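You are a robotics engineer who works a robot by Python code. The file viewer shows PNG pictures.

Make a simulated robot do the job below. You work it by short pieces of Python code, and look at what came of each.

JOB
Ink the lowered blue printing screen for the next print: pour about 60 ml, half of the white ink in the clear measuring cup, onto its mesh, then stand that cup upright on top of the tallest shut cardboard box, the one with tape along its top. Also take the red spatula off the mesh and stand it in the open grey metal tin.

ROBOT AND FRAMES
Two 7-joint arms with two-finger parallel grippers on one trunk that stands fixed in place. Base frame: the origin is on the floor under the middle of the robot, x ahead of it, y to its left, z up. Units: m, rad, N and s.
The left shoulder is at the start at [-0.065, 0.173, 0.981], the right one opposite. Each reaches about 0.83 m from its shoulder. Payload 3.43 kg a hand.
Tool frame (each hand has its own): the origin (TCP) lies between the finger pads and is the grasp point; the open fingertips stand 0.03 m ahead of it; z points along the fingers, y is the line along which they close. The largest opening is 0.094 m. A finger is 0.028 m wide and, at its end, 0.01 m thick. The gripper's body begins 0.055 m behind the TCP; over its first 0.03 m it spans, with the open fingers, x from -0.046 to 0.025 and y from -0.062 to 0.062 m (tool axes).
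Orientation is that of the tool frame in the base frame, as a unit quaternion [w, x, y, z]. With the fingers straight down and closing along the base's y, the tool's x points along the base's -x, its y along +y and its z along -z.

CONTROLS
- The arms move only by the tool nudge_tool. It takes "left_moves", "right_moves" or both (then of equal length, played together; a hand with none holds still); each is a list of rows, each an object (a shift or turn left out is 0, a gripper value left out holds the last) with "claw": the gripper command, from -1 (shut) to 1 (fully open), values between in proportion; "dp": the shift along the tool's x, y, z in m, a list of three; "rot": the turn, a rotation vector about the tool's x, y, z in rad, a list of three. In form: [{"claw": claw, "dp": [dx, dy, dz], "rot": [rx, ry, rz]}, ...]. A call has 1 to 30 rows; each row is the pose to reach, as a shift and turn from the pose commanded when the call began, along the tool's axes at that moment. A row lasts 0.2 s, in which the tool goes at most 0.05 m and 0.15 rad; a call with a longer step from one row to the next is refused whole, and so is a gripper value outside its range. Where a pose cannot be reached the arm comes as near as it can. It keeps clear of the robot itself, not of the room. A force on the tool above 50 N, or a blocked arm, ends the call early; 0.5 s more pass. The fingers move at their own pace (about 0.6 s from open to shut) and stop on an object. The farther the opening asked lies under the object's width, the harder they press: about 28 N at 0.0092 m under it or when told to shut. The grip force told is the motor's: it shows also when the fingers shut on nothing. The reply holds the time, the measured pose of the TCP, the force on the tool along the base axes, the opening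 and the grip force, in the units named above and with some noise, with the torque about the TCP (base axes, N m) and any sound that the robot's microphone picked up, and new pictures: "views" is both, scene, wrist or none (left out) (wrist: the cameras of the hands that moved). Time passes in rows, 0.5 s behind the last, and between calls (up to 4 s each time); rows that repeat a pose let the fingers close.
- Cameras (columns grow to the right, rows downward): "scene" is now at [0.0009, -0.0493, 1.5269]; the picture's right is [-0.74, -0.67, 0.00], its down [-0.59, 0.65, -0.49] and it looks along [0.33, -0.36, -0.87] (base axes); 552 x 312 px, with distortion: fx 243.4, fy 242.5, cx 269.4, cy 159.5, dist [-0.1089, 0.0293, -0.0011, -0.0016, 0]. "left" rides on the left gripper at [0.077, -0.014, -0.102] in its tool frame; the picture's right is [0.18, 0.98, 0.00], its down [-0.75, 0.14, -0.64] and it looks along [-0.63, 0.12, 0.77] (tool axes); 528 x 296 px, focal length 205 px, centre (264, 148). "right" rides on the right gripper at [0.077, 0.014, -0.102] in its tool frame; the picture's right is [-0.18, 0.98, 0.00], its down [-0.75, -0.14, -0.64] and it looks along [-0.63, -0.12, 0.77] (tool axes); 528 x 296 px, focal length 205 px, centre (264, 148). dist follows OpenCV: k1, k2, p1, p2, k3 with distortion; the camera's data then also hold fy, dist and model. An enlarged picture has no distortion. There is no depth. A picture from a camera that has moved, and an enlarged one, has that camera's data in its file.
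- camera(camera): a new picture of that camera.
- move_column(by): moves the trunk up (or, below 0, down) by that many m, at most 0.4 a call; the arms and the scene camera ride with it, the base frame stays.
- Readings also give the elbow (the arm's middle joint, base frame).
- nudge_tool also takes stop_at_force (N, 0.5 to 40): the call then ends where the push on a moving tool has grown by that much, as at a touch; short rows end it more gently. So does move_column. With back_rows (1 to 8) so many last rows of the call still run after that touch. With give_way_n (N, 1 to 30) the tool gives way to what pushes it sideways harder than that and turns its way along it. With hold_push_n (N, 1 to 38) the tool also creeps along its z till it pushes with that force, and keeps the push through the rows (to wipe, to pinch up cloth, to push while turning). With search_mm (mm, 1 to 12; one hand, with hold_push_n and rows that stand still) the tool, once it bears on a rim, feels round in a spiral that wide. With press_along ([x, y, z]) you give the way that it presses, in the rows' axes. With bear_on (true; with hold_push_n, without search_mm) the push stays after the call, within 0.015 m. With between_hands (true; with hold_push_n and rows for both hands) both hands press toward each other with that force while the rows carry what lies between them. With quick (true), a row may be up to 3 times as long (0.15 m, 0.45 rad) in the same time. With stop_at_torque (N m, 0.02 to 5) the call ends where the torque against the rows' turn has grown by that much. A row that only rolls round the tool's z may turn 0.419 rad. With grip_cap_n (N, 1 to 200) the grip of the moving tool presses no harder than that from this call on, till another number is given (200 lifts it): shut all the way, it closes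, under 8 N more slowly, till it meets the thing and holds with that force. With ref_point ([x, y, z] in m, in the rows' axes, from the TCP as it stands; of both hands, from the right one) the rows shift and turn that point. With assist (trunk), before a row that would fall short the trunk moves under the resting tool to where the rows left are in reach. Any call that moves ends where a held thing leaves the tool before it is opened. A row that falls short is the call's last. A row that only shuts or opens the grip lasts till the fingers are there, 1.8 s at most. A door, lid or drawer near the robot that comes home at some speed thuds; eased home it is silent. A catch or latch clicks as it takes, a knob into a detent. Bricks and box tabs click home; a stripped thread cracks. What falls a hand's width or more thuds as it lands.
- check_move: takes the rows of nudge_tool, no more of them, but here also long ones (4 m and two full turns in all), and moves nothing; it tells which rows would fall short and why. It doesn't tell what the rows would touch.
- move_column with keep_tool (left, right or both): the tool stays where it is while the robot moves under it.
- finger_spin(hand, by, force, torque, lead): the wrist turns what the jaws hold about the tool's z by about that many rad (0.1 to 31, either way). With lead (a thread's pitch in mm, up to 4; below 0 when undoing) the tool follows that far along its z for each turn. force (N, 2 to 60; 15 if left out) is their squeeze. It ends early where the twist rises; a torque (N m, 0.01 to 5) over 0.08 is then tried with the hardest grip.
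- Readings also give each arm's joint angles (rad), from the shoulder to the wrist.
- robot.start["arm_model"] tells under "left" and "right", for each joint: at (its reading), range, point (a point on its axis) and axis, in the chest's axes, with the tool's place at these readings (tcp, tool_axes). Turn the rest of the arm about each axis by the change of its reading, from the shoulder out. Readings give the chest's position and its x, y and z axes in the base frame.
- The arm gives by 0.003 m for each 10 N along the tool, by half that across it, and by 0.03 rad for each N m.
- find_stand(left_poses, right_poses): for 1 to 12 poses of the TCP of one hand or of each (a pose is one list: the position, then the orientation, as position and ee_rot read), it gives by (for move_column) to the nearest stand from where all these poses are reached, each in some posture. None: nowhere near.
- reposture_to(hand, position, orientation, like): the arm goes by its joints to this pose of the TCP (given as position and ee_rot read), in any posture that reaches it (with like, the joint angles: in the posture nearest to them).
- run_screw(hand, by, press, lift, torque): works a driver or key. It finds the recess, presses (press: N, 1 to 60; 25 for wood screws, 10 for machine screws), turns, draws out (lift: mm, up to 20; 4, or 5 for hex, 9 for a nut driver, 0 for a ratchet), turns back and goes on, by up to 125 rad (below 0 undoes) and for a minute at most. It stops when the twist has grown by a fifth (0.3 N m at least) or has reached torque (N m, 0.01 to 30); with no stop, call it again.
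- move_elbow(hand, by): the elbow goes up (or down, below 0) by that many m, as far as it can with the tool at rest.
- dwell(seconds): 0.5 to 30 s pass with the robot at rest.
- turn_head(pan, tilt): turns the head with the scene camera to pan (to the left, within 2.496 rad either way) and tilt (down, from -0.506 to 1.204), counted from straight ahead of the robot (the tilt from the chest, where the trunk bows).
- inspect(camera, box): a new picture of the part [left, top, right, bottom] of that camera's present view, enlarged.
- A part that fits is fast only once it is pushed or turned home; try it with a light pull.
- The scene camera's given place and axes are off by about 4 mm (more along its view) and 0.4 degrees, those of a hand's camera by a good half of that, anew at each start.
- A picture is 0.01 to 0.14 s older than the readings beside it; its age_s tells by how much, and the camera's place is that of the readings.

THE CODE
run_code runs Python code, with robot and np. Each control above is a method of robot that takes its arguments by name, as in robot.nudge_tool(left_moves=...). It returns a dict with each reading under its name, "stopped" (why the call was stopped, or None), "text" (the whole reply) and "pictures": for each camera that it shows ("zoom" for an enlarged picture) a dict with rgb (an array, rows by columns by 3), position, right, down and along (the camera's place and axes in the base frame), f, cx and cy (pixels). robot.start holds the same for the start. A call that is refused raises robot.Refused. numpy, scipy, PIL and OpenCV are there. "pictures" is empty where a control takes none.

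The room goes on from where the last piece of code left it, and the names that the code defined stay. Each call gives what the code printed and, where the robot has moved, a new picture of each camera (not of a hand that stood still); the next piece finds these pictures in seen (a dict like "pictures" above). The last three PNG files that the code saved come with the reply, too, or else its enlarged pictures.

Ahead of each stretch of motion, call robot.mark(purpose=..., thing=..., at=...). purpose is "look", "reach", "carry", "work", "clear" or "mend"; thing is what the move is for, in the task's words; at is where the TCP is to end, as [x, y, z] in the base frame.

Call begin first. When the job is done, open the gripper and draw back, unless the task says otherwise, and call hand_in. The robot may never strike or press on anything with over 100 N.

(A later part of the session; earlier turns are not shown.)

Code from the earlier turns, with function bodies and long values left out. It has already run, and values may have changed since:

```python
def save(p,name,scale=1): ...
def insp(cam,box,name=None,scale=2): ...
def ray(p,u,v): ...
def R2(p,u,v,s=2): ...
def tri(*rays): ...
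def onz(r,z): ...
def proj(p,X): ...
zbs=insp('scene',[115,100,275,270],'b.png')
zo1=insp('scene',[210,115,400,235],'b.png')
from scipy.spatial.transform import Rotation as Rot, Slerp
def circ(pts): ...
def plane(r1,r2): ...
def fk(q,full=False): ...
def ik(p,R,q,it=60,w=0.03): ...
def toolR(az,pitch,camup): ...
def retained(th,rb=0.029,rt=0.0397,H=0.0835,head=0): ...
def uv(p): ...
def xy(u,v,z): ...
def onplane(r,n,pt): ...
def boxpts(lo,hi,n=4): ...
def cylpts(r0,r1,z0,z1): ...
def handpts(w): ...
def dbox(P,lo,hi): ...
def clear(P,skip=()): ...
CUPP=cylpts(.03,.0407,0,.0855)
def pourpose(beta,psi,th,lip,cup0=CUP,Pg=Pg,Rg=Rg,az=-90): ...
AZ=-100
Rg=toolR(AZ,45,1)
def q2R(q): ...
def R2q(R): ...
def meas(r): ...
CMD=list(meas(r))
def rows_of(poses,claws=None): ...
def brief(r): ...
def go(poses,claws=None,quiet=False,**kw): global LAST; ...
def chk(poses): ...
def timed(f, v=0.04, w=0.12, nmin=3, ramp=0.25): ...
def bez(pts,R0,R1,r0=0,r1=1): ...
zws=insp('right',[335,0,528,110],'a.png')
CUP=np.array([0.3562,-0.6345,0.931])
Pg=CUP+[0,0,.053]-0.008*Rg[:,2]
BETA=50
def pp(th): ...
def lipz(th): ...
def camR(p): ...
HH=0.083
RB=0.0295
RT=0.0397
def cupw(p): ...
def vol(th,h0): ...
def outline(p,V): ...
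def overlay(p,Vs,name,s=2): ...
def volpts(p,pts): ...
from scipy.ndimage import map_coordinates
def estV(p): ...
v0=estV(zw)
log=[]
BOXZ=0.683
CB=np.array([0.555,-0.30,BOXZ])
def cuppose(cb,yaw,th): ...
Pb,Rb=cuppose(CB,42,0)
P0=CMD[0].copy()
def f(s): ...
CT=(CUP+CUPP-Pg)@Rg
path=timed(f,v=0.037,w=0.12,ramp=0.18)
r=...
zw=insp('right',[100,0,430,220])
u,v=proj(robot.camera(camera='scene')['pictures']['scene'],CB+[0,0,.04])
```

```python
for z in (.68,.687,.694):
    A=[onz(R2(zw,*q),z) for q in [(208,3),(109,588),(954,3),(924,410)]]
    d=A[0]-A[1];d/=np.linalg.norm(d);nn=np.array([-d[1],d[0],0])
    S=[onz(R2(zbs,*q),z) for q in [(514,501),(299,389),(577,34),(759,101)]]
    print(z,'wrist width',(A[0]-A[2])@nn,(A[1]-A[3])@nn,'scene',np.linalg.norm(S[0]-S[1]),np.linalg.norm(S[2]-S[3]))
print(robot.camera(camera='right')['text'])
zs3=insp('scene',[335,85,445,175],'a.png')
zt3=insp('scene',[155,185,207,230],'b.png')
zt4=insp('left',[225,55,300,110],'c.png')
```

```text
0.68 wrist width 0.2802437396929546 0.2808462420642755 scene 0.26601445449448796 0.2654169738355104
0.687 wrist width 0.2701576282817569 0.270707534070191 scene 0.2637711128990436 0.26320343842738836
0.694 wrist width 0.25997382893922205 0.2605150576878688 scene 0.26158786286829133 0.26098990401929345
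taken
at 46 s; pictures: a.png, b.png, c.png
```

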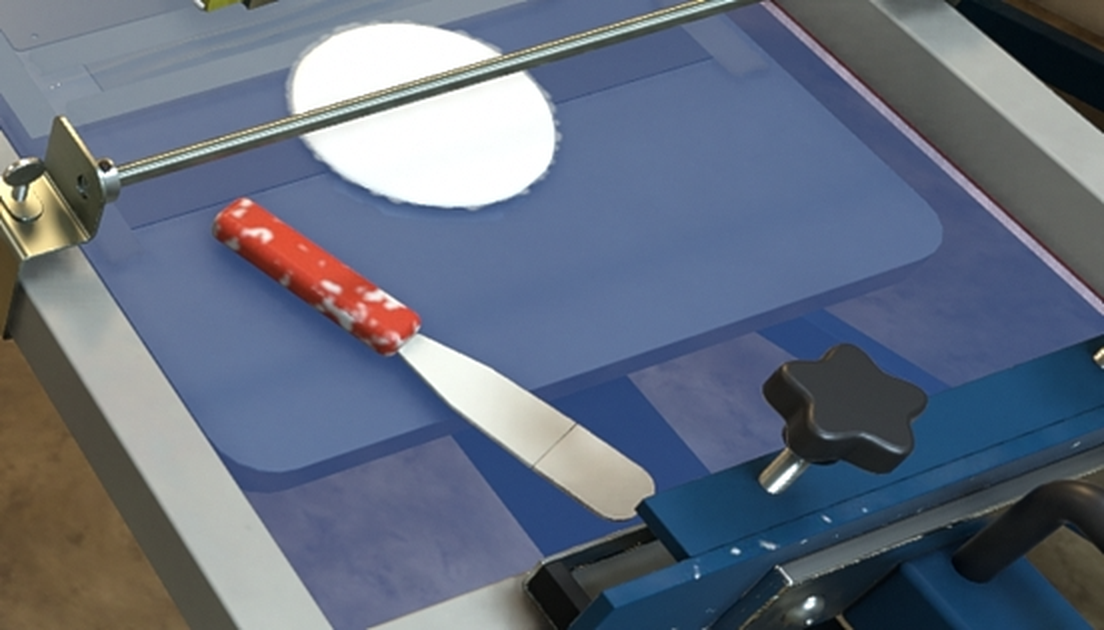

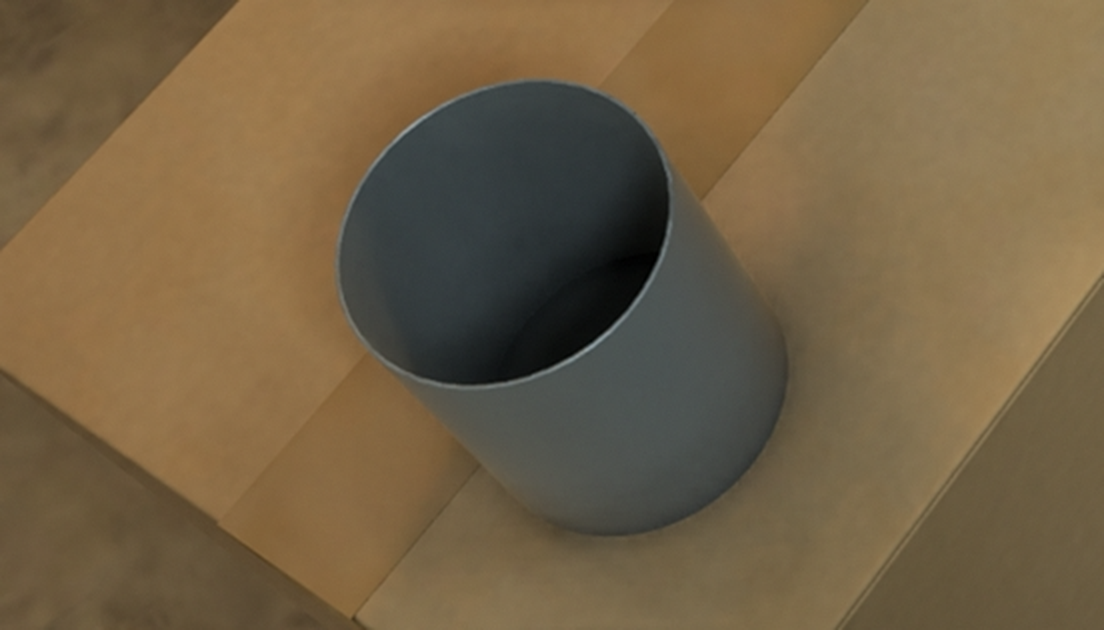

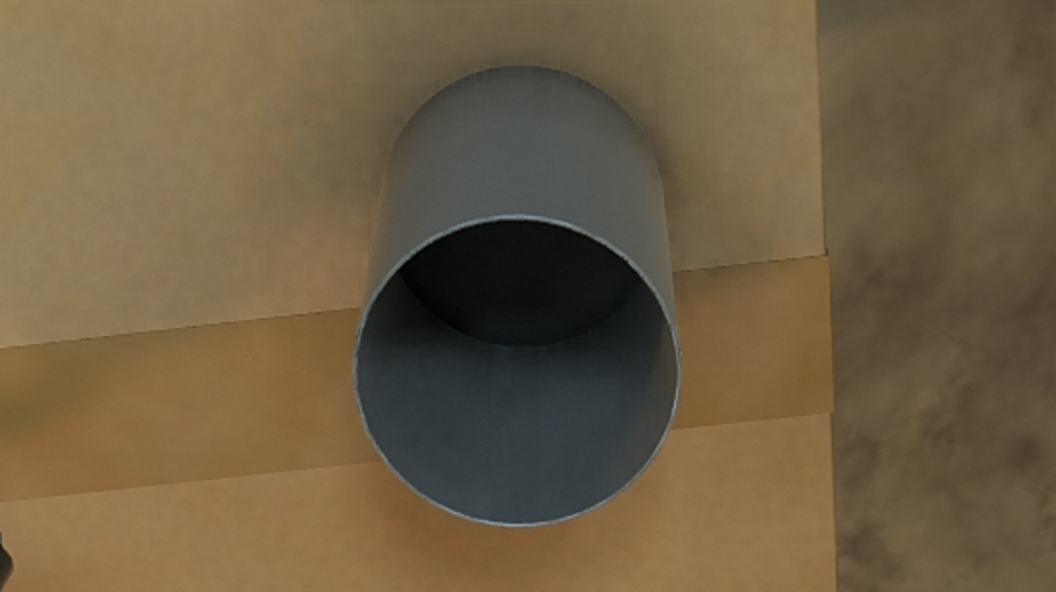

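```python
BOXZ=0.688
ts=[(338,265),(540,80),(670,200),(475,386),(390,148),(640,120),(610,332),(375,355)];bs=[(560,525),(612,535),(680,519),(740,478),(775,425),(788,365)]
tl=[(355,370),(680,370),(518,215),(520,526),(400,266),(630,260),(640,472),(400,477)];bl=[(400,135),(450,85),(520,65),(590,83),(645,135)]
print('bottom',circ([onz(R2(zt3,*q),BOXZ) for q in bs]),circ([onz(R2(zt4,*q),BOXZ) for q in bl]))
for z in (.79,.80,.81,.82): print(z,circ([onz(R2(zt3,*q),z) for q in ts]),circ([onz(R2(zt4,*q),z) for q in tl]))
print('spots',tri(R2(zs3,303,248),R2(zws,402,311)),tri(R2(zs3,330,286),R2(zws,482,330)))
print('neck',tri(R2(zs3,398,351),R2(zws,688,279)),tri(R2(zs3,416,334),R2(zws,659,201)))
print('scene handle',[onz(R2(zs3,*q),.940) for q in [(213,232),(246,198),(421,322),(386,354)]])
print('wrist handle',[onz(R2(zws,*q),.941) for q in [(160,482),(105,375),(645,185),(687,285)]])
print('tip',onz(R2(zs3,647,508),.931),'line',onz(R2(zs3,533,470),.932),onz(R2(zs3,577,424),.932))
pud=circ([onz(R2(zs3,*q),.932) for q in [(289,90),(390,23),(556,135),(460,208),(340,175),(500,55)]]);print('puddle',pud,uv([*pud[0][:2],0]))
```

```text
bottom (array([ 0.4387, -0.0223,  0.0398]), np.float64(0.0001)) (array([ 0.4417, -0.0276,  0.0399]), np.float64(0.0001))
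0.79 (array([ 0.4437, -0.0217,  0.04  ]), np.float64(0.0004)) (array([ 0.4451, -0.0275,  0.04  ]), np.float64(0.0004))
0.8 (array([ 0.4378, -0.022 ,  0.0395]), np.float64(0.0004)) (array([ 0.4406, -0.0282,  0.0392]), np.float64(0.0004))
0.81 (array([ 0.432 , -0.0223,  0.0389]), np.float64(0.0004)) (array([ 0.4362, -0.0289,  0.0384]), np.float64(0.0004))
0.82 (array([ 0.4261, -0.0227,  0.0384]), np.float64(0.0004)) (array([ 0.4317, -0.0296,  0.0377]), np.float64(0.0004))
spots (array([ 0.2183, -0.6096,  0.9576]), [0.0051, 0.0051]) (array([ 0.1984, -0.6055,  0.9487]), [0.0028, 0.0028])
neck (array([ 0.1546, -0.6036,  0.9414]), [0.0027, 0.0027]) (array([ 0.1549, -0.6195,  0.942 ]), [0.0037, 0.0037])
scene handle [array([ 0.2626, -0.5952,  0.94  ]), array([ 0.2664, -0.6261,  0.94  ]), array([ 0.1592, -0.6247,  0.94  ]), array([ 0.1584, -0.5958,  0.94  ])]
wrist handle [array([ 0.2596, -0.6016,  0.941 ]), array([ 0.2622, -0.6274,  0.941 ]), array([ 0.1518, -0.6273,  0.941 ]), array([ 0.1524, -0.6049,  0.941 ])]
tip [ 0.0296 -0.6192  0.931 ] line [ 0.0753 -0.5977  0.932 ] [ 0.0766 -0.6357  0.932 ]
puddle (array([ 0.2483, -0.7548,  0.0704]), np.float64(0.0009)) [0.3093 0.2728 0.    ]
at 46 s; pictures: none, as the robot has not moved
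```

```python
TIN=np.array([0.440,-0.025,BOXZ])
Rs=toolR(1.0,90,0);Ps=np.array([0.187,-0.612,0.964])
Pspre=Ps+[0,0,.06]
P0,R0=CMD[0].copy(),CMD[1].copy()
back=-R0[:,2]
from scipy.interpolate import CubicSpline
def spline(pts):
    pts=np.array(pts,float);t=np.r_[0,np.cumsum(np.linalg.norm(np.diff(pts,axis=0),axis=1))];t/=t[-1]
    return CubicSpline(t,pts,bc_type='natural'),t
sp,tt=spline([P0,P0+.04*back+[0,0,.005],P0+.07*back+[0,0,.04],[.47,-.28,.99],[.35,-.42,1.11],[.225,-.565,1.11],Pspre+[0.002,0.003,.025],Pspre])
fr=bez([P0,P0],R0,Rs,0.10,0.92)
def f(s): return sp(s),fr(s)[1]
path=timed(f,v=0.042,w=0.13,ramp=0.2);print(len(path))
q=np.array(r['right_joint angles'])
for i,(p,R) in enumerate(path):
    q,e=ik(p,R,q,it=12,w=0);H=p+handpts(.094)@R.T
    hh=H[:,2]-BOXZ;dc=np.hypot(np.maximum(np.linalg.norm(H[:,:2]-CB[:2],axis=1)-(.03+.0107*np.clip(hh/.0855,0,1)),0),np.maximum(hh-.0855,0)).min()
    print(i,p.round(3),q.round(2),fk(q,True)[2][5].round(2),clear(H)[0],round(dc,3))
q,e=ik(Ps,Rs,q,w=0);qs=q;print(q.round(2),clear(Ps+handpts(.05)@Rs.T))
chk(path+[(Ps,Rs)])
for az in (30,45,60,75):
    for pit,z in ((0,.99),(14,.842)):
        R=toolR(az,pit,0);p=TIN*[1,1,0]+[0,0,z]+toolR(az,0,0)[:,2]*(.03 if pit else -.02)
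        qq=qs
        for a in np.linspace(0,1,15): qq,e=ik(*bez([Ps+[0,0,.1],[.45,-.4,1.1],p],Rs,R)(a),qq,it=10,w=0)
        print(az,pit,qq.round(2),round(e,4),fk(qq,True)[2][[3,5]].round(2).tolist())
```

```text
29
0 [ 0.55  -0.294  0.748] [ 0.23  1.02  0.42  1.24 -1.82  1.11 -1.13] [ 0.47 -0.17  0.89] ('mesh', 0.231) 0.007
1 [ 0.546 -0.288  0.756] [ 0.22  1.    0.43  1.28 -1.81  1.13 -1.12] [ 0.47 -0.17  0.9 ] ('mesh', 0.235) 0.007
2 [ 0.54  -0.278  0.77 ] [ 0.21  0.96  0.44  1.33 -1.8   1.16 -1.1 ] [ 0.46 -0.16  0.91] ('mesh', 0.242) 0.006
3 [ 0.533 -0.267  0.791] [ 0.19  0.91  0.45  1.38 -1.77  1.19 -1.1 ] [ 0.46 -0.14  0.94] ('mesh', 0.248) 0.009
4 [ 0.528 -0.257  0.822] [ 0.18  0.85  0.48  1.42 -1.73  1.23 -1.11] [ 0.45 -0.13  0.97] ('mesh', 0.245) 0.027
5 [ 0.52  -0.252  0.86 ] [ 0.16  0.78  0.51  1.44 -1.67  1.28 -1.13] [ 0.45 -0.13  1.01] ('mesh', 0.236) 0.061
6 [ 0.509 -0.253  0.9  ] [ 0.16  0.7   0.54  1.44 -1.59  1.34 -1.13] [ 0.44 -0.13  1.05] ('mesh', 0.227) 0.099
7 [ 0.495 -0.26   0.939] [ 0.17  0.63  0.57  1.43 -1.5   1.4  -1.11] [ 0.44 -0.14  1.09] ('bracket', 0.216) 0.138
8 [ 0.48  -0.271  0.971] [ 0.18  0.56  0.6   1.41 -1.41  1.46 -1.08] [ 0.43 -0.15  1.13] ('bracket', 0.203) 0.171
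9 [ 0.467 -0.283  0.996] [ 0.2   0.51  0.61  1.38 -1.33  1.5  -1.05] [ 0.43 -0.16  1.16] ('bracket', 0.19) 0.198
10 [ 0.453 -0.297  1.017] [ 0.22  0.47  0.62  1.34 -1.26  1.54 -1.01] [ 0.42 -0.18  1.18] ('bracket', 0.178) 0.221
11 [ 0.44  -0.312  1.036] [ 0.25  0.42  0.62  1.31 -1.19  1.58 -0.97] [ 0.42 -0.2   1.21] ('bracket', 0.166) 0.241
12 [ 0.426 -0.328  1.052] [ 0.29  0.39  0.63  1.27 -1.12  1.61 -0.93] [ 0.41 -0.22  1.23] ('bracket', 0.154) 0.261
13 [ 0.412 -0.344  1.066] [ 0.33  0.35  0.62  1.24 -1.06  1.63 -0.89] [ 0.41 -0.25  1.25] ('bracket', 0.142) 0.281
14 [ 0.398 -0.362  1.079] [ 0.37  0.31  0.62  1.2  -0.98  1.65 -0.86] [ 0.4  -0.28  1.26] ('bracket', 0.13) 0.301
15 [ 0.383 -0.38   1.09 ] [ 0.42  0.28  0.6   1.16 -0.91  1.67 -0.83] [ 0.39 -0.3   1.28] ('bracket', 0.112) 0.32
16 [ 0.367 -0.399  1.1  ] [ 0.48  0.25  0.59  1.12 -0.83  1.69 -0.8 ] [ 0.38 -0.33  1.29] ('bracket', 0.095) 0.338
17 [ 0.35 -0.42  1.11] [ 0.54  0.22  0.57  1.08 -0.75  1.7  -0.78] [ 0.36 -0.36  1.31] ('bracket', 0.086) 0.355
18 [ 0.332 -0.441  1.118] [ 0.61  0.2   0.54  1.04 -0.67  1.72 -0.77] [ 0.34 -0.4   1.32] ('bracket', 0.085) 0.373
19 [ 0.312 -0.465  1.125] [ 0.69  0.18  0.51  1.   -0.57  1.73 -0.76] [ 0.32 -0.43  1.33] ('bracket', 0.087) 0.392
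20 [ 0.289 -0.491  1.129] [ 0.79  0.16  0.47  0.95 -0.47  1.74 -0.77] [ 0.3  -0.47  1.33] ('bracket', 0.086) 0.412
21 [ 0.262 -0.521  1.128] [ 0.9   0.16  0.42  0.91 -0.36  1.75 -0.79] [ 0.27 -0.51  1.33] ('bracket', 0.085) 0.433
22 [ 0.236 -0.552  1.118] [ 1.    0.17  0.37  0.9  -0.27  1.73 -0.83] [ 0.24 -0.55  1.32] ('rod', 0.078) 0.451
23 [ 0.214 -0.579  1.099] [ 1.09  0.18  0.33  0.92 -0.2   1.68 -0.89] [ 0.21 -0.58  1.3 ] ('rod', 0.059) 0.463
24 [ 0.198 -0.597  1.077] [ 1.15  0.2   0.31  0.97 -0.16  1.62 -0.94] [ 0.2  -0.6   1.28] ('rod', 0.039) 0.467
25 [ 0.19  -0.607  1.056] [ 1.18  0.2   0.3   1.03 -0.14  1.55 -0.97] [ 0.19 -0.61  1.26] ('rod', 0.023) 0.465
26 [ 0.188 -0.611  1.038] [ 1.2   0.2   0.29  1.08 -0.14  1.49 -0.98] [ 0.19 -0.61  1.24] ('rod', 0.018) 0.459
27 [ 0.187 -0.612  1.028] [ 1.2   0.2   0.29  1.11 -0.14  1.46 -0.98] [ 0.19 -0.61  1.23] ('rod', 0.019) 0.455
28 [ 0.187 -0.612  1.024] [ 1.2   0.21  0.29  1.12 -0.14  1.44 -0.98] [ 0.19 -0.61  1.23] ('rod', 0.019) 0.453
[ 1.21  0.23  0.29  1.29 -0.14  1.26 -0.97] [('mesh', 0.004), ('rod', 0.01)]
every row is in reach
30 0 [-0.35  0.36 -0.2   2.32  2.71  1.12 -2.98] 0.076 [[0.12, -0.23, 1.24], [0.25, -0.14, 0.99]]
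30 14 [-0.63  0.84 -0.61  2.08  2.77  1.13 -2.98] 0.0037 [[0.19, -0.11, 1.17], [0.29, -0.11, 0.89]]
45 0 [ 0.32  0.38  0.41  2.2   2.22  0.92 -2.98] 0.0415 [[0.12, -0.3, 1.21], [0.28, -0.18, 0.99]]
45 14 [-0.23  0.73 -0.23  1.99  2.33  0.98 -2.98] 0.0261 [[0.2, -0.2, 1.16], [0.32, -0.14, 0.89]]
60 0 [ 0.77  0.6   0.92  2.    1.59  0.68 -2.79] 0.0 [[0.13, -0.37, 1.15], [0.33, -0.22, 0.99]]
60 14 [ 0.79  1.18  1.14  1.85  0.9   0.07 -2.54] 0.0 [[0.17, -0.39, 0.98], [0.36, -0.17, 0.89]]
75 0 [ 0.75  0.73  0.95  1.75  0.99  0.8  -2.29] 0.0 [[0.15, -0.38, 1.12], [0.38, -0.24, 0.99]]
75 14 [ 0.64  1.05  0.92  1.66  0.57  0.49 -2.15] 0.0 [[0.19, -0.36, 1.02], [0.4, -0.19, 0.89]]
at 46 s; pictures: scene
```

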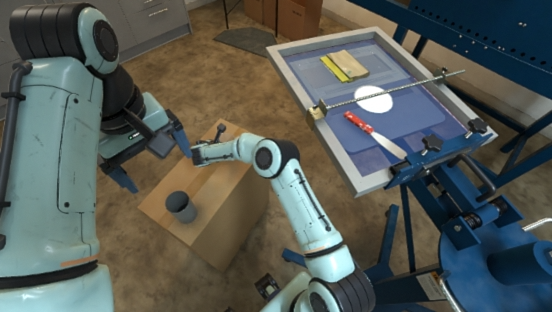

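```python
def armclear(q):
    P=fk(q,True)[2];A=np.vstack([np.linspace(P[1],P[3],10),np.linspace(P[3],P[5],10)]);return clear(A)[0]
for az in (0,10,80,90,100):
    fw=toolR(az,0,0)[:,2]
    R1=toolR(az,3,0);p1=TIN*[1,1,0]+[0,0,.985]-fw*.02
    R2t=toolR(az,16,0);p2=TIN*[1,1,0]+[0,0,.845]+fw*.025
    qq=qs;mx=0
    for F in (bez([Ps,Ps+[0,0,.25],[.42,-.45,1.12],[.45,-.1,1.03],p1],Rs,R1,.15,.95),bez([p1,p1-[0,0,.14]],R1,R1),bez([p1-[0,0,.14],p2],R1,R2t)):
        for P in timed(F):
            qn,e=ik(*P,qq,it=10,w=0);mx=max(mx,np.abs(qn-qq).max());qq=qn
        print(az,qq.round(2),round(e,4),round(mx,2),fk(qq,True)[2][[3,5]].round(2).tolist(),armclear(qq))
```

```text
0 [-0.21  0.51  0.36  2.31  0.47 -1.43 -0.66] 0.0 0.35 [[0.15, -0.22, 1.22], [0.22, -0.02, 1.0]] ('frameL', 0.229)
0 [-0.16  0.93  0.21  2.22  0.23 -1.7  -0.52] 0.0 0.35 [[0.23, -0.18, 1.11], [0.22, -0.02, 0.86]] ('frameL', 0.223)
0 [-0.14  0.81  0.27  2.09  0.39 -1.29 -0.63] 0.0 0.35 [[0.22, -0.2, 1.14], [0.27, -0.02, 0.9]] ('frameL', 0.221)
10 [-2.23 -1.33 -1.63  2.4   0.07 -1.49 -1.72] 0.119 1.31 [[0.15, -0.41, 0.94], [0.22, -0.12, 0.97]] ('frameL', 0.014)
10 [-2.23 -1.45 -2.01  2.29 -0.37 -1.38 -1.57] 0.0914 1.31 [[0.15, -0.4, 0.89], [0.22, -0.12, 0.85]] ('mesh', 0.022)
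10 [-2.23 -1.45 -1.83  2.17  0.03 -1.32 -1.73] 0.1312 1.31 [[0.15, -0.4, 0.9], [0.27, -0.13, 0.89]] ('mesh', 0.021)
80 [ 0.68  0.72  0.87  1.66  0.87  0.9  -2.16] 0.0 0.11 [[0.16, -0.37, 1.12], [0.4, -0.25, 1.0]] ('frameL', 0.142)
80 [ 0.67  1.03  0.76  1.57  0.78  0.88 -2.37] 0.0 0.11 [[0.19, -0.37, 1.02], [0.4, -0.25, 0.86]] ('frameL', 0.085)
80 [ 0.49  0.92  0.68  1.6   0.74  0.69 -2.23] 0.0 0.11 [[0.2, -0.34, 1.07], [0.41, -0.19, 0.9]] ('frameL', 0.141)
90 [ 0.61  0.82  0.88  1.45  0.65  1.09 -1.99] 0.0 0.09 [[0.18, -0.36, 1.09], [0.44, -0.25, 1.0]] ('frameL', 0.137)
90 [ 0.61  1.11  0.78  1.37  0.55  1.08 -2.18] 0.0 0.09 [[0.2, -0.36, 1.0], [0.44, -0.25, 0.86]] ('frameL', 0.091)
90 [ 0.47  0.99  0.7   1.45  0.5   0.88 -2.07] 0.0 0.09 [[0.21, -0.33, 1.05], [0.44, -0.2, 0.9]] ('frameL', 0.14)
100 [ 0.52  0.94  0.89  1.22  0.49  1.31 -1.86] 0.0 0.09 [[0.2, -0.34, 1.07], [0.48, -0.25, 1.0]] ('frameL', 0.14)
100 [ 0.52  1.2   0.79  1.12  0.39  1.32 -2.04] 0.0 0.09 [[0.22, -0.33, 0.98], [0.48, -0.25, 0.86]] ('frameL', 0.116)
100 [ 0.43  1.07  0.73  1.27  0.32  1.1  -1.98] 0.0 0.1 [[0.22, -0.31, 1.03], [0.47, -0.19, 0.9]] ('frameL', 0.145)
at 46 s; pictures: none, as the robot has not moved
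```

```python
robot.mark(purpose='clear',thing='clear measuring cup',at=path[5][0].round(4).tolist())
s_split=tt[2]+0.03
pa=timed(lambda s:f(s*s_split),v=0.025,ramp=0.2);pb=timed(lambda s:f(s_split+s*(1-s_split)),v=0.042,w=0.13,ramp=0.17)
print(len(pa),len(pb),pa[-1][0])
robot.mark(purpose='clear',thing='clear measuring cup',at=pa[-1][0].round(4).tolist())
r=go([(P0,R0)]*2+pa,1.0,views='wrist')
save(r['pictures']['right'],'c.png',2)
if not r['stopped']:
    robot.mark(purpose='reach',thing='red spatula',at=Ps.round(4).tolist())
    r=go(pb,[1.0]*4+[0.06]*(len(pb)-4),grip_cap_n=200)
zw=insp('right',[130,0,400,190],'a.png')
u,v=proj(robot.camera(camera='scene')['pictures']['scene'],CB+[0,0,.04])
zc2=insp('scene',[int(u-40),int(v-30),int(u+40),int(v+30)],'b.png')
```

```text
7 25 [ 0.52057882 -0.25194958  0.85886371]
{'clock': 48.3, 'stopped': None, 'right_position': [0.5207, -0.2507, 0.86], 'right_ee_rot': [0.184, 0.803, -0.462, 0.33], 'right_force': [-0.6, 0.4, -0.2], 'right_moment': [0.01, 0.04, 0.01], 'right_width': 0.0935, 'right_gripper_force': 0.0, 'right_joint angles': [0.159, 0.78, 0.504, 1.433, -1.665, 1.278, -1.141], 'right_elbow': [0.209, -0.2634, 1.1273], 'chest position': [-0.0942, 0.0001, 0.9875]}
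  > right joints allow a turn about the tool's z of: [4.189, -1.745]
{'clock': 53.6, 'stopped': None, 'right_position': [0.187, -0.612, 1.027], 'right_ee_rot': [0.001, -0.01, 1.0, 0.0], 'right_force': [0.5, -0.4, 0.0], 'right_moment': [0.0, -0.01, 0.03], 'right_width': 0.0496, 'right_gripper_force': 0.2, 'right_joint angles': [1.129, 0.199, 0.192, 1.117, -0.106, 1.452, -1.004], 'right_elbow': [0.0239, -0.3618, 1.2275], 'chest position': [-0.0944, 0.0001, 0.987]}
  > right joints allow a turn about the tool's z of: [4.014, -2.094]
at 54 s; pictures: scene, right, c.png, a.png, b.png
```

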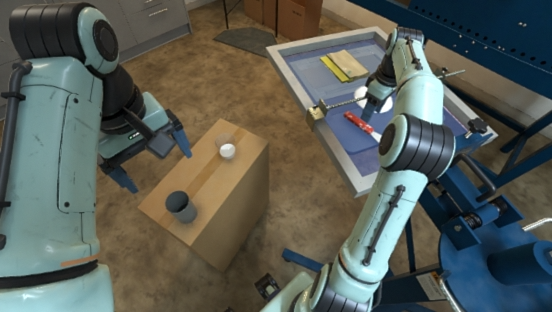

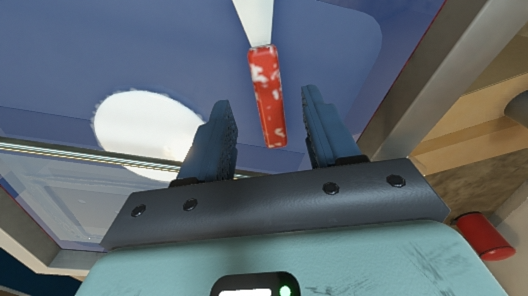

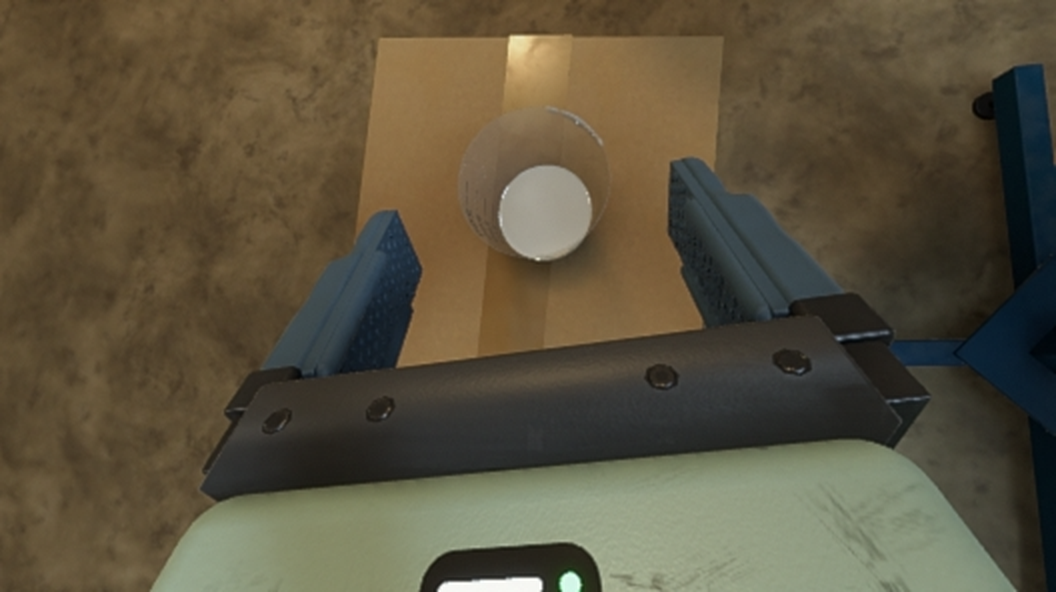

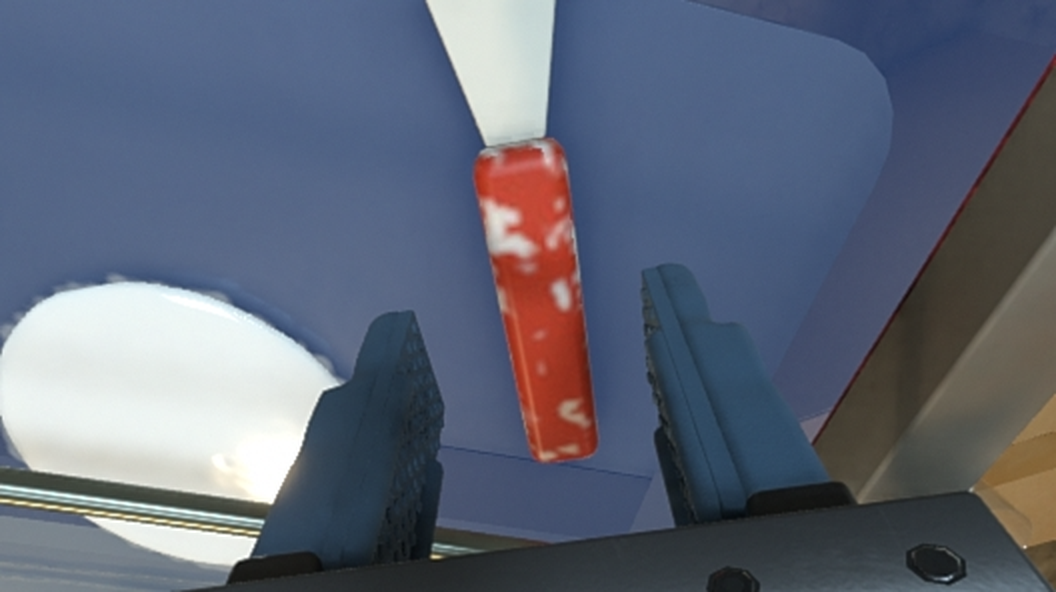

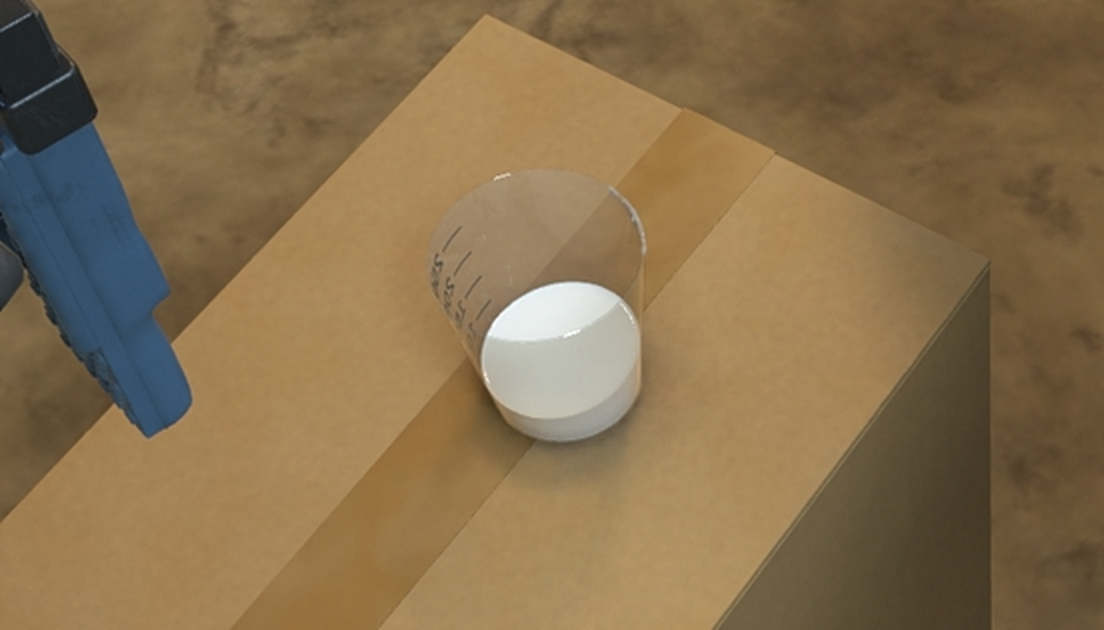

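```python
print('spots',tri(R2(zw,541,368),R2(zs3,303,248)),tri(R2(zw,541,368),R2(zws,402,311)))
print('spots2',tri(R2(zw,561,294),R2(zs3,330,286)),tri(R2(zw,561,294),R2(zws,482,330)))
print('spots3',tri(R2(zw,572,409),R2(zs3,260,234)),tri(R2(zw,572,409),R2(zws,258,392)))
print('neck',tri(R2(zw,486,148),R2(zs3,416,334)),tri(R2(zw,545,138),R2(zs3,398,351)))
print('mesh mark',tri(R2(zw,652,478),R2(zs3,131,229)))
print([onz(R2(zw,*q),.943) for q in [(475,175),(568,162),(530,452),(598,442)]])
n,c=plane(R2(zw,5,490),R2(zw,255,522))
for q in [(425,467),(900,224)]:
    o,d=R2(zo1,*q);print('rod',uv(o+d*(c-n@o)/(n@d)))
print(CMD[0],r['right_position'])
```

```text
spots (array([ 0.2225, -0.613 ,  0.9468]), [0.0012, 0.0012]) (array([ 0.2145, -0.6129,  0.9581]), [0.001, 0.001])
spots2 (array([ 0.1981, -0.603 ,  0.9467]), [0.0017, 0.0017]) (array([ 0.1959, -0.6052,  0.9489]), [0.0025, 0.0025])
spots3 (array([ 0.2421, -0.605 ,  0.9456]), [0.0018, 0.0018]) (array([ 0.2388, -0.6076,  0.9488]), [0.0032, 0.0032])
neck (array([ 0.1555, -0.6177,  0.9387]), [0.0012, 0.0012]) (array([ 0.155 , -0.6014,  0.94  ]), [0.0008, 0.0008])
mesh mark (array([ 0.2959, -0.5764,  0.9268]), [0.0013, 0.0013])
[array([ 0.1595, -0.6217,  0.943 ]), array([ 0.1604, -0.5961,  0.943 ]), array([ 0.2588, -0.6224,  0.943 ]), array([ 0.2583, -0.5969,  0.943 ])]
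rod [0.2623 0.0474 1.003 ]
rod [0.2617 0.5102 1.0072]
[ 0.187 -0.612  1.024] [0.187, -0.612, 1.027]
at 54 s; pictures: none, as the robot has not moved
```

```python
Ps=np.array([0.187,-0.610,0.963]);Rs=toolR(0.8,90,0)
robot.mark(purpose='reach',thing='red spatula',at=Ps.tolist())
path=timed(bez([CMD[0],Ps],CMD[1],Rs),v=0.013,ramp=0.35);n=len(path)
r=go(path+[path[-1]]*4,[0.06]*(n+1)+[-1]*3)
zw=insp('right',[130,0,400,190],'a.png')
zs4=insp('scene',[335,85,445,175],'b.png')
```

```text
{'clock': 56.3, 'stopped': None, 'right_position': [0.1883, -0.609, 0.9641], 'right_ee_rot': [0.0, -0.006, 1.0, 0.0], 'right_force': [0.1, -0.5, -0.6], 'right_moment': [0.02, -0.01, -0.03], 'right_width': 0.0249, 'right_gripper_force': 28.1, 'right_joint angles': [1.208, 0.22, 0.283, 1.295, -0.138, 1.26, -0.965], 'right_elbow': [0.0184, -0.3673, 1.2285], 'chest position': [-0.0944, 0.0001, 0.9867]}
  > right_mean force: [0.14, -0.05, 0.1]
  > right joints allow a turn about the tool's z of: [4.014, -2.094]
at 56 s; pictures: scene, right, a.png, b.png
```

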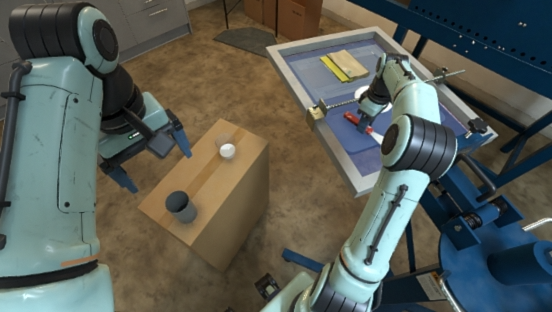

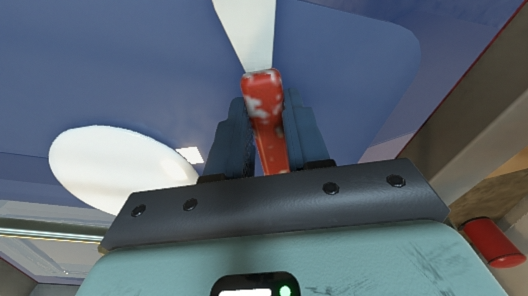

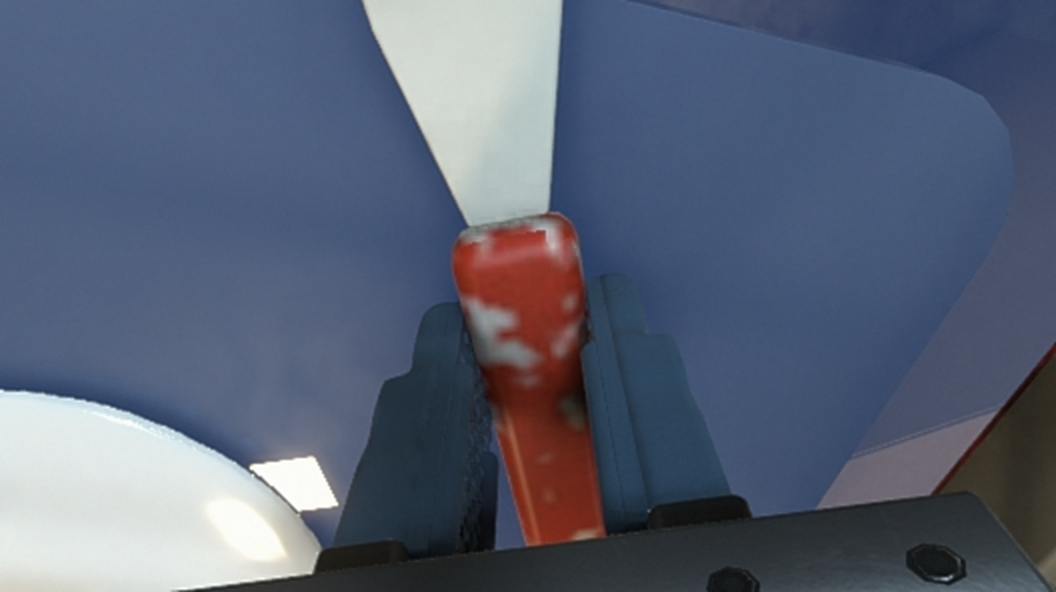

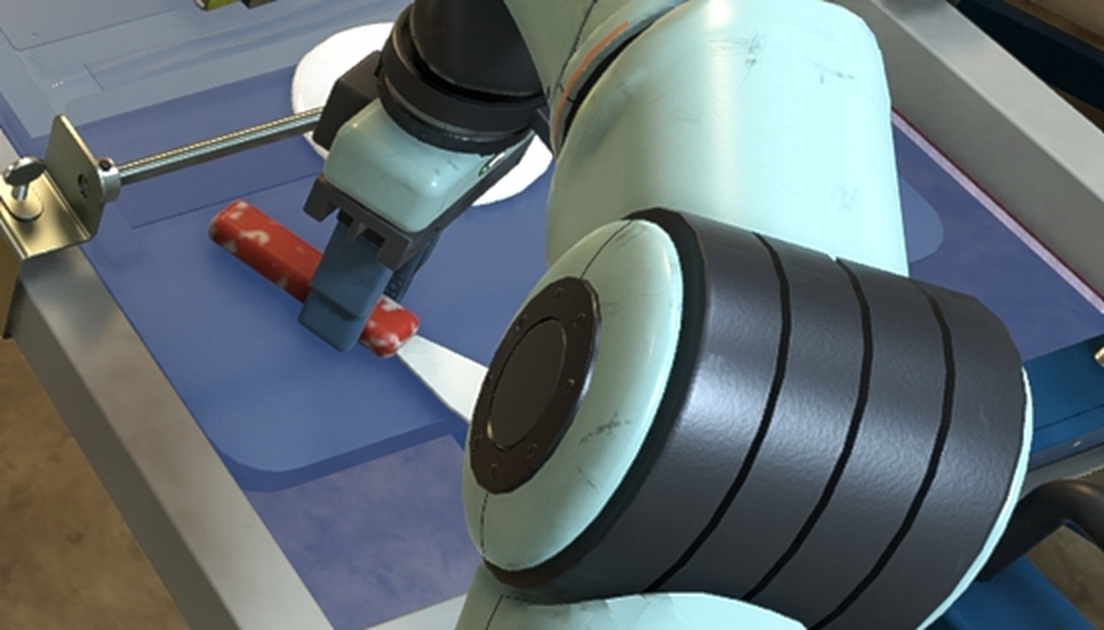

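```python
zsp0=zw
SP=np.vstack([boxpts([-.077,-.013,.016],[.033,.013,.034]),boxpts([.033,-.018,.025],[.146,.018,.032]),[[.159,0,.032],[.155,.012,.032],[.155,-.012,.032]]])
TIP=np.array([.158,0,.032]);AZT=92
R1=toolR(AZT,5,0);p1=TIN*[1,1,0]+[0,0,.825]-R1@TIP
K=np.array([[*Ps,.8,90],[*(Ps+[-.004,.001,.017]),7,90],[*(Ps+[-.014,.004,.038]),27,90],[*(Ps+[-.016,.008,.09]),45,90],[.20,-.57,1.12,58,87],[.30,-.40,1.135,72,68],[.41,-.18,1.06,86,28],[*p1,AZT,5]])
d=np.diff(K,axis=0);t=np.r_[0,np.cumsum(np.hypot(np.linalg.norm(d[:,:3],axis=1),np.radians(np.linalg.norm(d[:,3:],axis=1))*.2))];t/=t[-1]
from scipy.interpolate import PchipInterpolator
ks=PchipInterpolator(t,K)
def f(s): k=ks(s);return k[:3],toolR(k[3],k[4],0)
path=timed(f,v=0.042,w=0.125,ramp=0.2);print(len(path))
q=np.array(r['right_joint angles'])
for i,(p,R) in enumerate(path):
    q,e=ik(p,R,q,it=12,w=0)
    print(i,p.round(3),q.round(2),clear(p+handpts(.025)@R.T,['mesh'])[0],clear(p+SP@R.T,['mesh']),armclear(q))
chk(path)
```

```text
29
0 [ 0.187 -0.61   0.965] [ 1.21  0.22  0.28  1.29 -0.14  1.26 -0.98] ('rod', 0.011) [('clamp', 0.012), ('frameN', 0.016)] ('knob1', 0.148)
1 [ 0.185 -0.61   0.971] [ 1.22  0.21  0.29  1.29 -0.14  1.27 -1.02] ('rod', 0.016) [('clamp', 0.012), ('frameN', 0.016)] ('knob1', 0.151)
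2 [ 0.183 -0.609  0.979] [ 1.22  0.2   0.29  1.28 -0.13  1.29 -1.07] ('rod', 0.023) [('clamp', 0.013), ('frameN', 0.017)] ('knob1', 0.155)
3 [ 0.181 -0.608  0.985] [ 1.24  0.19  0.3   1.27 -0.13  1.31 -1.16] ('rod', 0.029) [('clamp', 0.016), ('frameN', 0.02)] ('knob1', 0.158)
4 [ 0.178 -0.608  0.99 ] [ 1.25  0.18  0.31  1.27 -0.13  1.32 -1.26] ('rod', 0.034) [('rod', 0.016), ('clamp', 0.02)] ('head', 0.159)
5 [ 0.174 -0.607  0.996] [ 1.27  0.17  0.32  1.27 -0.12  1.33 -1.38] ('rod', 0.036) [('rod', 0.011), ('clamp', 0.027)] ('head', 0.16)
6 [ 0.173 -0.606  1.006] [ 1.28  0.16  0.33  1.26 -0.12  1.35 -1.51] ('rod', 0.037) [('rod', 0.01), ('clamp', 0.038)] ('head', 0.163)
7 [ 0.172 -0.604  1.025] [ 1.29  0.15  0.34  1.21 -0.12  1.41 -1.64] ('rod', 0.04) [('rod', 0.018), ('clamp', 0.051)] ('head', 0.169)
8 [ 0.171 -0.602  1.049] [ 1.29  0.14  0.35  1.14 -0.12  1.49 -1.76] ('rod', 0.045) [('rod', 0.027), ('bracket', 0.051)] ('head', 0.178)
9 [ 0.178 -0.594  1.083] [ 1.28  0.14  0.38  1.03 -0.12  1.6  -1.86] ('rod', 0.06) [('rod', 0.05), ('bracket', 0.056)] ('head', 0.191)
10 [ 0.195 -0.576  1.116] [ 1.22  0.16  0.41  0.9  -0.14  1.74 -1.9 ] ('rod', 0.082) [('bracket', 0.077), ('rod', 0.079)] ('head', 0.204)
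11 [ 0.218 -0.544  1.126] [ 1.18  0.14  0.46  0.91 -0.12  1.77 -1.9 ] ('rod', 0.088) [('rod', 0.084), ('bracket', 0.087)] ('frameL', 0.211)
12 [ 0.24  -0.509  1.13 ] [ 1.14  0.12  0.49  0.96 -0.08  1.78 -1.87] ('bracket', 0.087) [('rod', 0.072), ('bracket', 0.085)] ('frameL', 0.215)
13 [ 0.26  -0.473  1.133] [ 1.09  0.1   0.53  1.   -0.03  1.78 -1.82] ('bracket', 0.088) [('rod', 0.061), ('bracket', 0.076)] ('frameL', 0.217)
14 [ 0.28  -0.436  1.134] [ 1.05  0.09  0.57  1.04  0.02  1.77 -1.77] ('bracket', 0.093) [('rod', 0.049), ('bracket', 0.059)] ('frameL', 0.219)
15 [ 0.3   -0.4    1.135] [ 1.01  0.09  0.61  1.08  0.08  1.76 -1.72] ('bracket', 0.114) [('bracket', 0.035), ('rod', 0.037)] ('frameL', 0.219)
16 [ 0.32  -0.364  1.132] [ 0.96  0.11  0.65  1.11  0.14  1.73 -1.68] ('bracket', 0.144) [('bracket', 0.017), ('rod', 0.038)] ('frameL', 0.217)
17 [ 0.34  -0.329  1.123] [ 0.92  0.15  0.68  1.15  0.2   1.68 -1.65] ('bracket', 0.129) [('bracket', 0.04), ('frameL', 0.062)] ('frameL', 0.214)
18 [ 0.36  -0.294  1.111] [ 0.89  0.19  0.72  1.2   0.27  1.61 -1.64] ('bracket', 0.114) [('bracket', 0.093), ('frameL', 0.1)] ('frameL', 0.209)
19 [ 0.377 -0.26   1.097] [ 0.85  0.25  0.75  1.25  0.33  1.54 -1.65] ('bracket', 0.114) [('bracket', 0.147), ('frameL', 0.153)] ('frameL', 0.202)
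20 [ 0.393 -0.225  1.08 ] [ 0.82  0.32  0.78  1.3   0.38  1.46 -1.67] ('bracket', 0.12) [('bracket', 0.2), ('frameL', 0.205)] ('frameL', 0.193)
21 [ 0.407 -0.19   1.064] [ 0.78  0.4   0.81  1.34  0.43  1.38 -1.7 ] ('bracket', 0.146) [('bracket', 0.253), ('frameL', 0.258)] ('frameL', 0.183)
22 [ 0.418 -0.153  1.048] [ 0.74  0.49  0.84  1.38  0.48  1.3  -1.74] ('bracket', 0.14) [('bracket', 0.307), ('frameL', 0.312)] ('frameL', 0.172)
23 [ 0.427 -0.119  1.03 ] [ 0.69  0.58  0.86  1.4   0.51  1.24 -1.79] ('bracket', 0.146) [('bracket', 0.358), ('frameL', 0.363)] ('frameL', 0.16)
24 [ 0.433 -0.092  1.015] [ 0.66  0.67  0.87  1.41  0.54  1.19 -1.84] ('bracket', 0.163) [('bracket', 0.399), ('frameL', 0.403)] ('frameL', 0.152)
25 [ 0.437 -0.07   1.002] [ 0.63  0.74  0.88  1.42  0.55  1.15 -1.87] ('bracket', 0.181) [('bracket', 0.431), ('frameL', 0.435)] ('frameL', 0.145)
26 [ 0.439 -0.055  0.993] [ 0.61  0.79  0.89  1.41  0.57  1.13 -1.9 ] ('bracket', 0.195) [('bracket', 0.451), ('frameL', 0.455)] ('frameL', 0.141)
27 [ 0.44  -0.046  0.987] [ 0.6   0.83  0.89  1.41  0.57  1.12 -1.92] ('bracket', 0.204) [('bracket', 0.461), ('frameL', 0.465)] ('frameL', 0.139)
28 [ 0.441 -0.043  0.985] [ 0.59  0.84  0.89  1.41  0.57  1.11 -1.93] ('bracket', 0.207) [('bracket', 0.464), ('frameL', 0.468)] ('frameL', 0.138)
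every row is in reach
at 56 s; pictures: scene
```

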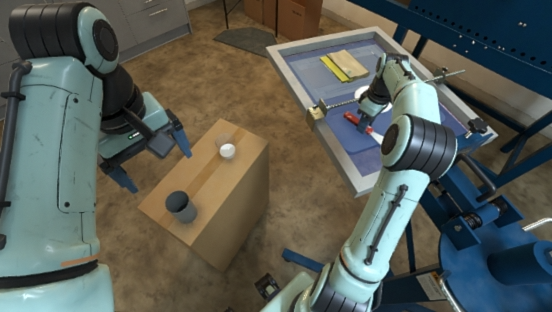

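```python
K=np.array([[*Ps,.8,90],[*(Ps+[-.002,.001,.013]),6,90],[*(Ps+[-.018,.004,.030]),30,90],[*(Ps+[-.020,.008,.085]),46,90],[.20,-.57,1.12,58,87],[.30,-.40,1.15,71,73],[.41,-.19,1.07,85,32],[*p1,AZT,5]])
d=np.diff(K,axis=0);t=np.r_[0,np.cumsum(np.hypot(np.linalg.norm(d[:,:3],axis=1),np.radians(np.linalg.norm(d[:,3:],axis=1))*.2))];t/=t[-1]
ks=PchipInterpolator(t,K)
path=timed(f,v=0.044,w=0.13,ramp=0.19);print(len(path))
cl=[clear(p+SP@R.T,['mesh'])[0] for p,R in path];print(cl[:20])
c=robot.check_move(right_moves=rows_of(path))['text'];print(c)
if len(path)<=30 and min(x[1] for x in cl)>0.011 and c.startswith('every'):
    robot.mark(purpose='carry',thing='red spatula',at=[0.440,-0.003,0.851])
    r=go(path,-1)
    zw=insp('right',[130,0,400,190],'a.png')
    zt5=insp('scene',[120,150,220,240],'b.png')
    zt6=insp('left',[195,50,330,180],'c.png')
```

```text
28
[('clamp', 0.012), ('clamp', 0.013), ('clamp', 0.015), ('clamp', 0.018), ('rod', 0.021), ('rod', 0.019), ('rod', 0.018), ('rod', 0.026), ('rod', 0.037), ('rod', 0.063), ('bracket', 0.085), ('rod', 0.087), ('rod', 0.082), ('rod', 0.076), ('rod', 0.067), ('bracket', 0.051), ('bracket', 0.031), ('bracket', 0.07), ('bracket', 0.122), ('bracket', 0.174)]
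every row is in reach
{'clock': 62.3, 'stopped': None, 'right_position': [0.4408, -0.0422, 0.9844], 'right_ee_rot': [-0.469, 0.531, -0.514, -0.484], 'right_force': [0.4, 0.2, -1.8], 'right_moment': [0.01, -0.03, 0.02], 'right_width': 0.0249, 'right_gripper_force': 27.7, 'right_joint angles': [0.597, 0.838, 0.909, 1.41, 0.562, 1.105, -1.911], 'right_elbow': [0.1819, -0.3528, 1.0883], 'chest position': [-0.0944, 0.0001, 0.9868]}
  > right joints allow a turn about the tool's z of: [5.236, -2.094]
at 62 s; pictures: scene, right, a.png, b.png, c.png
```

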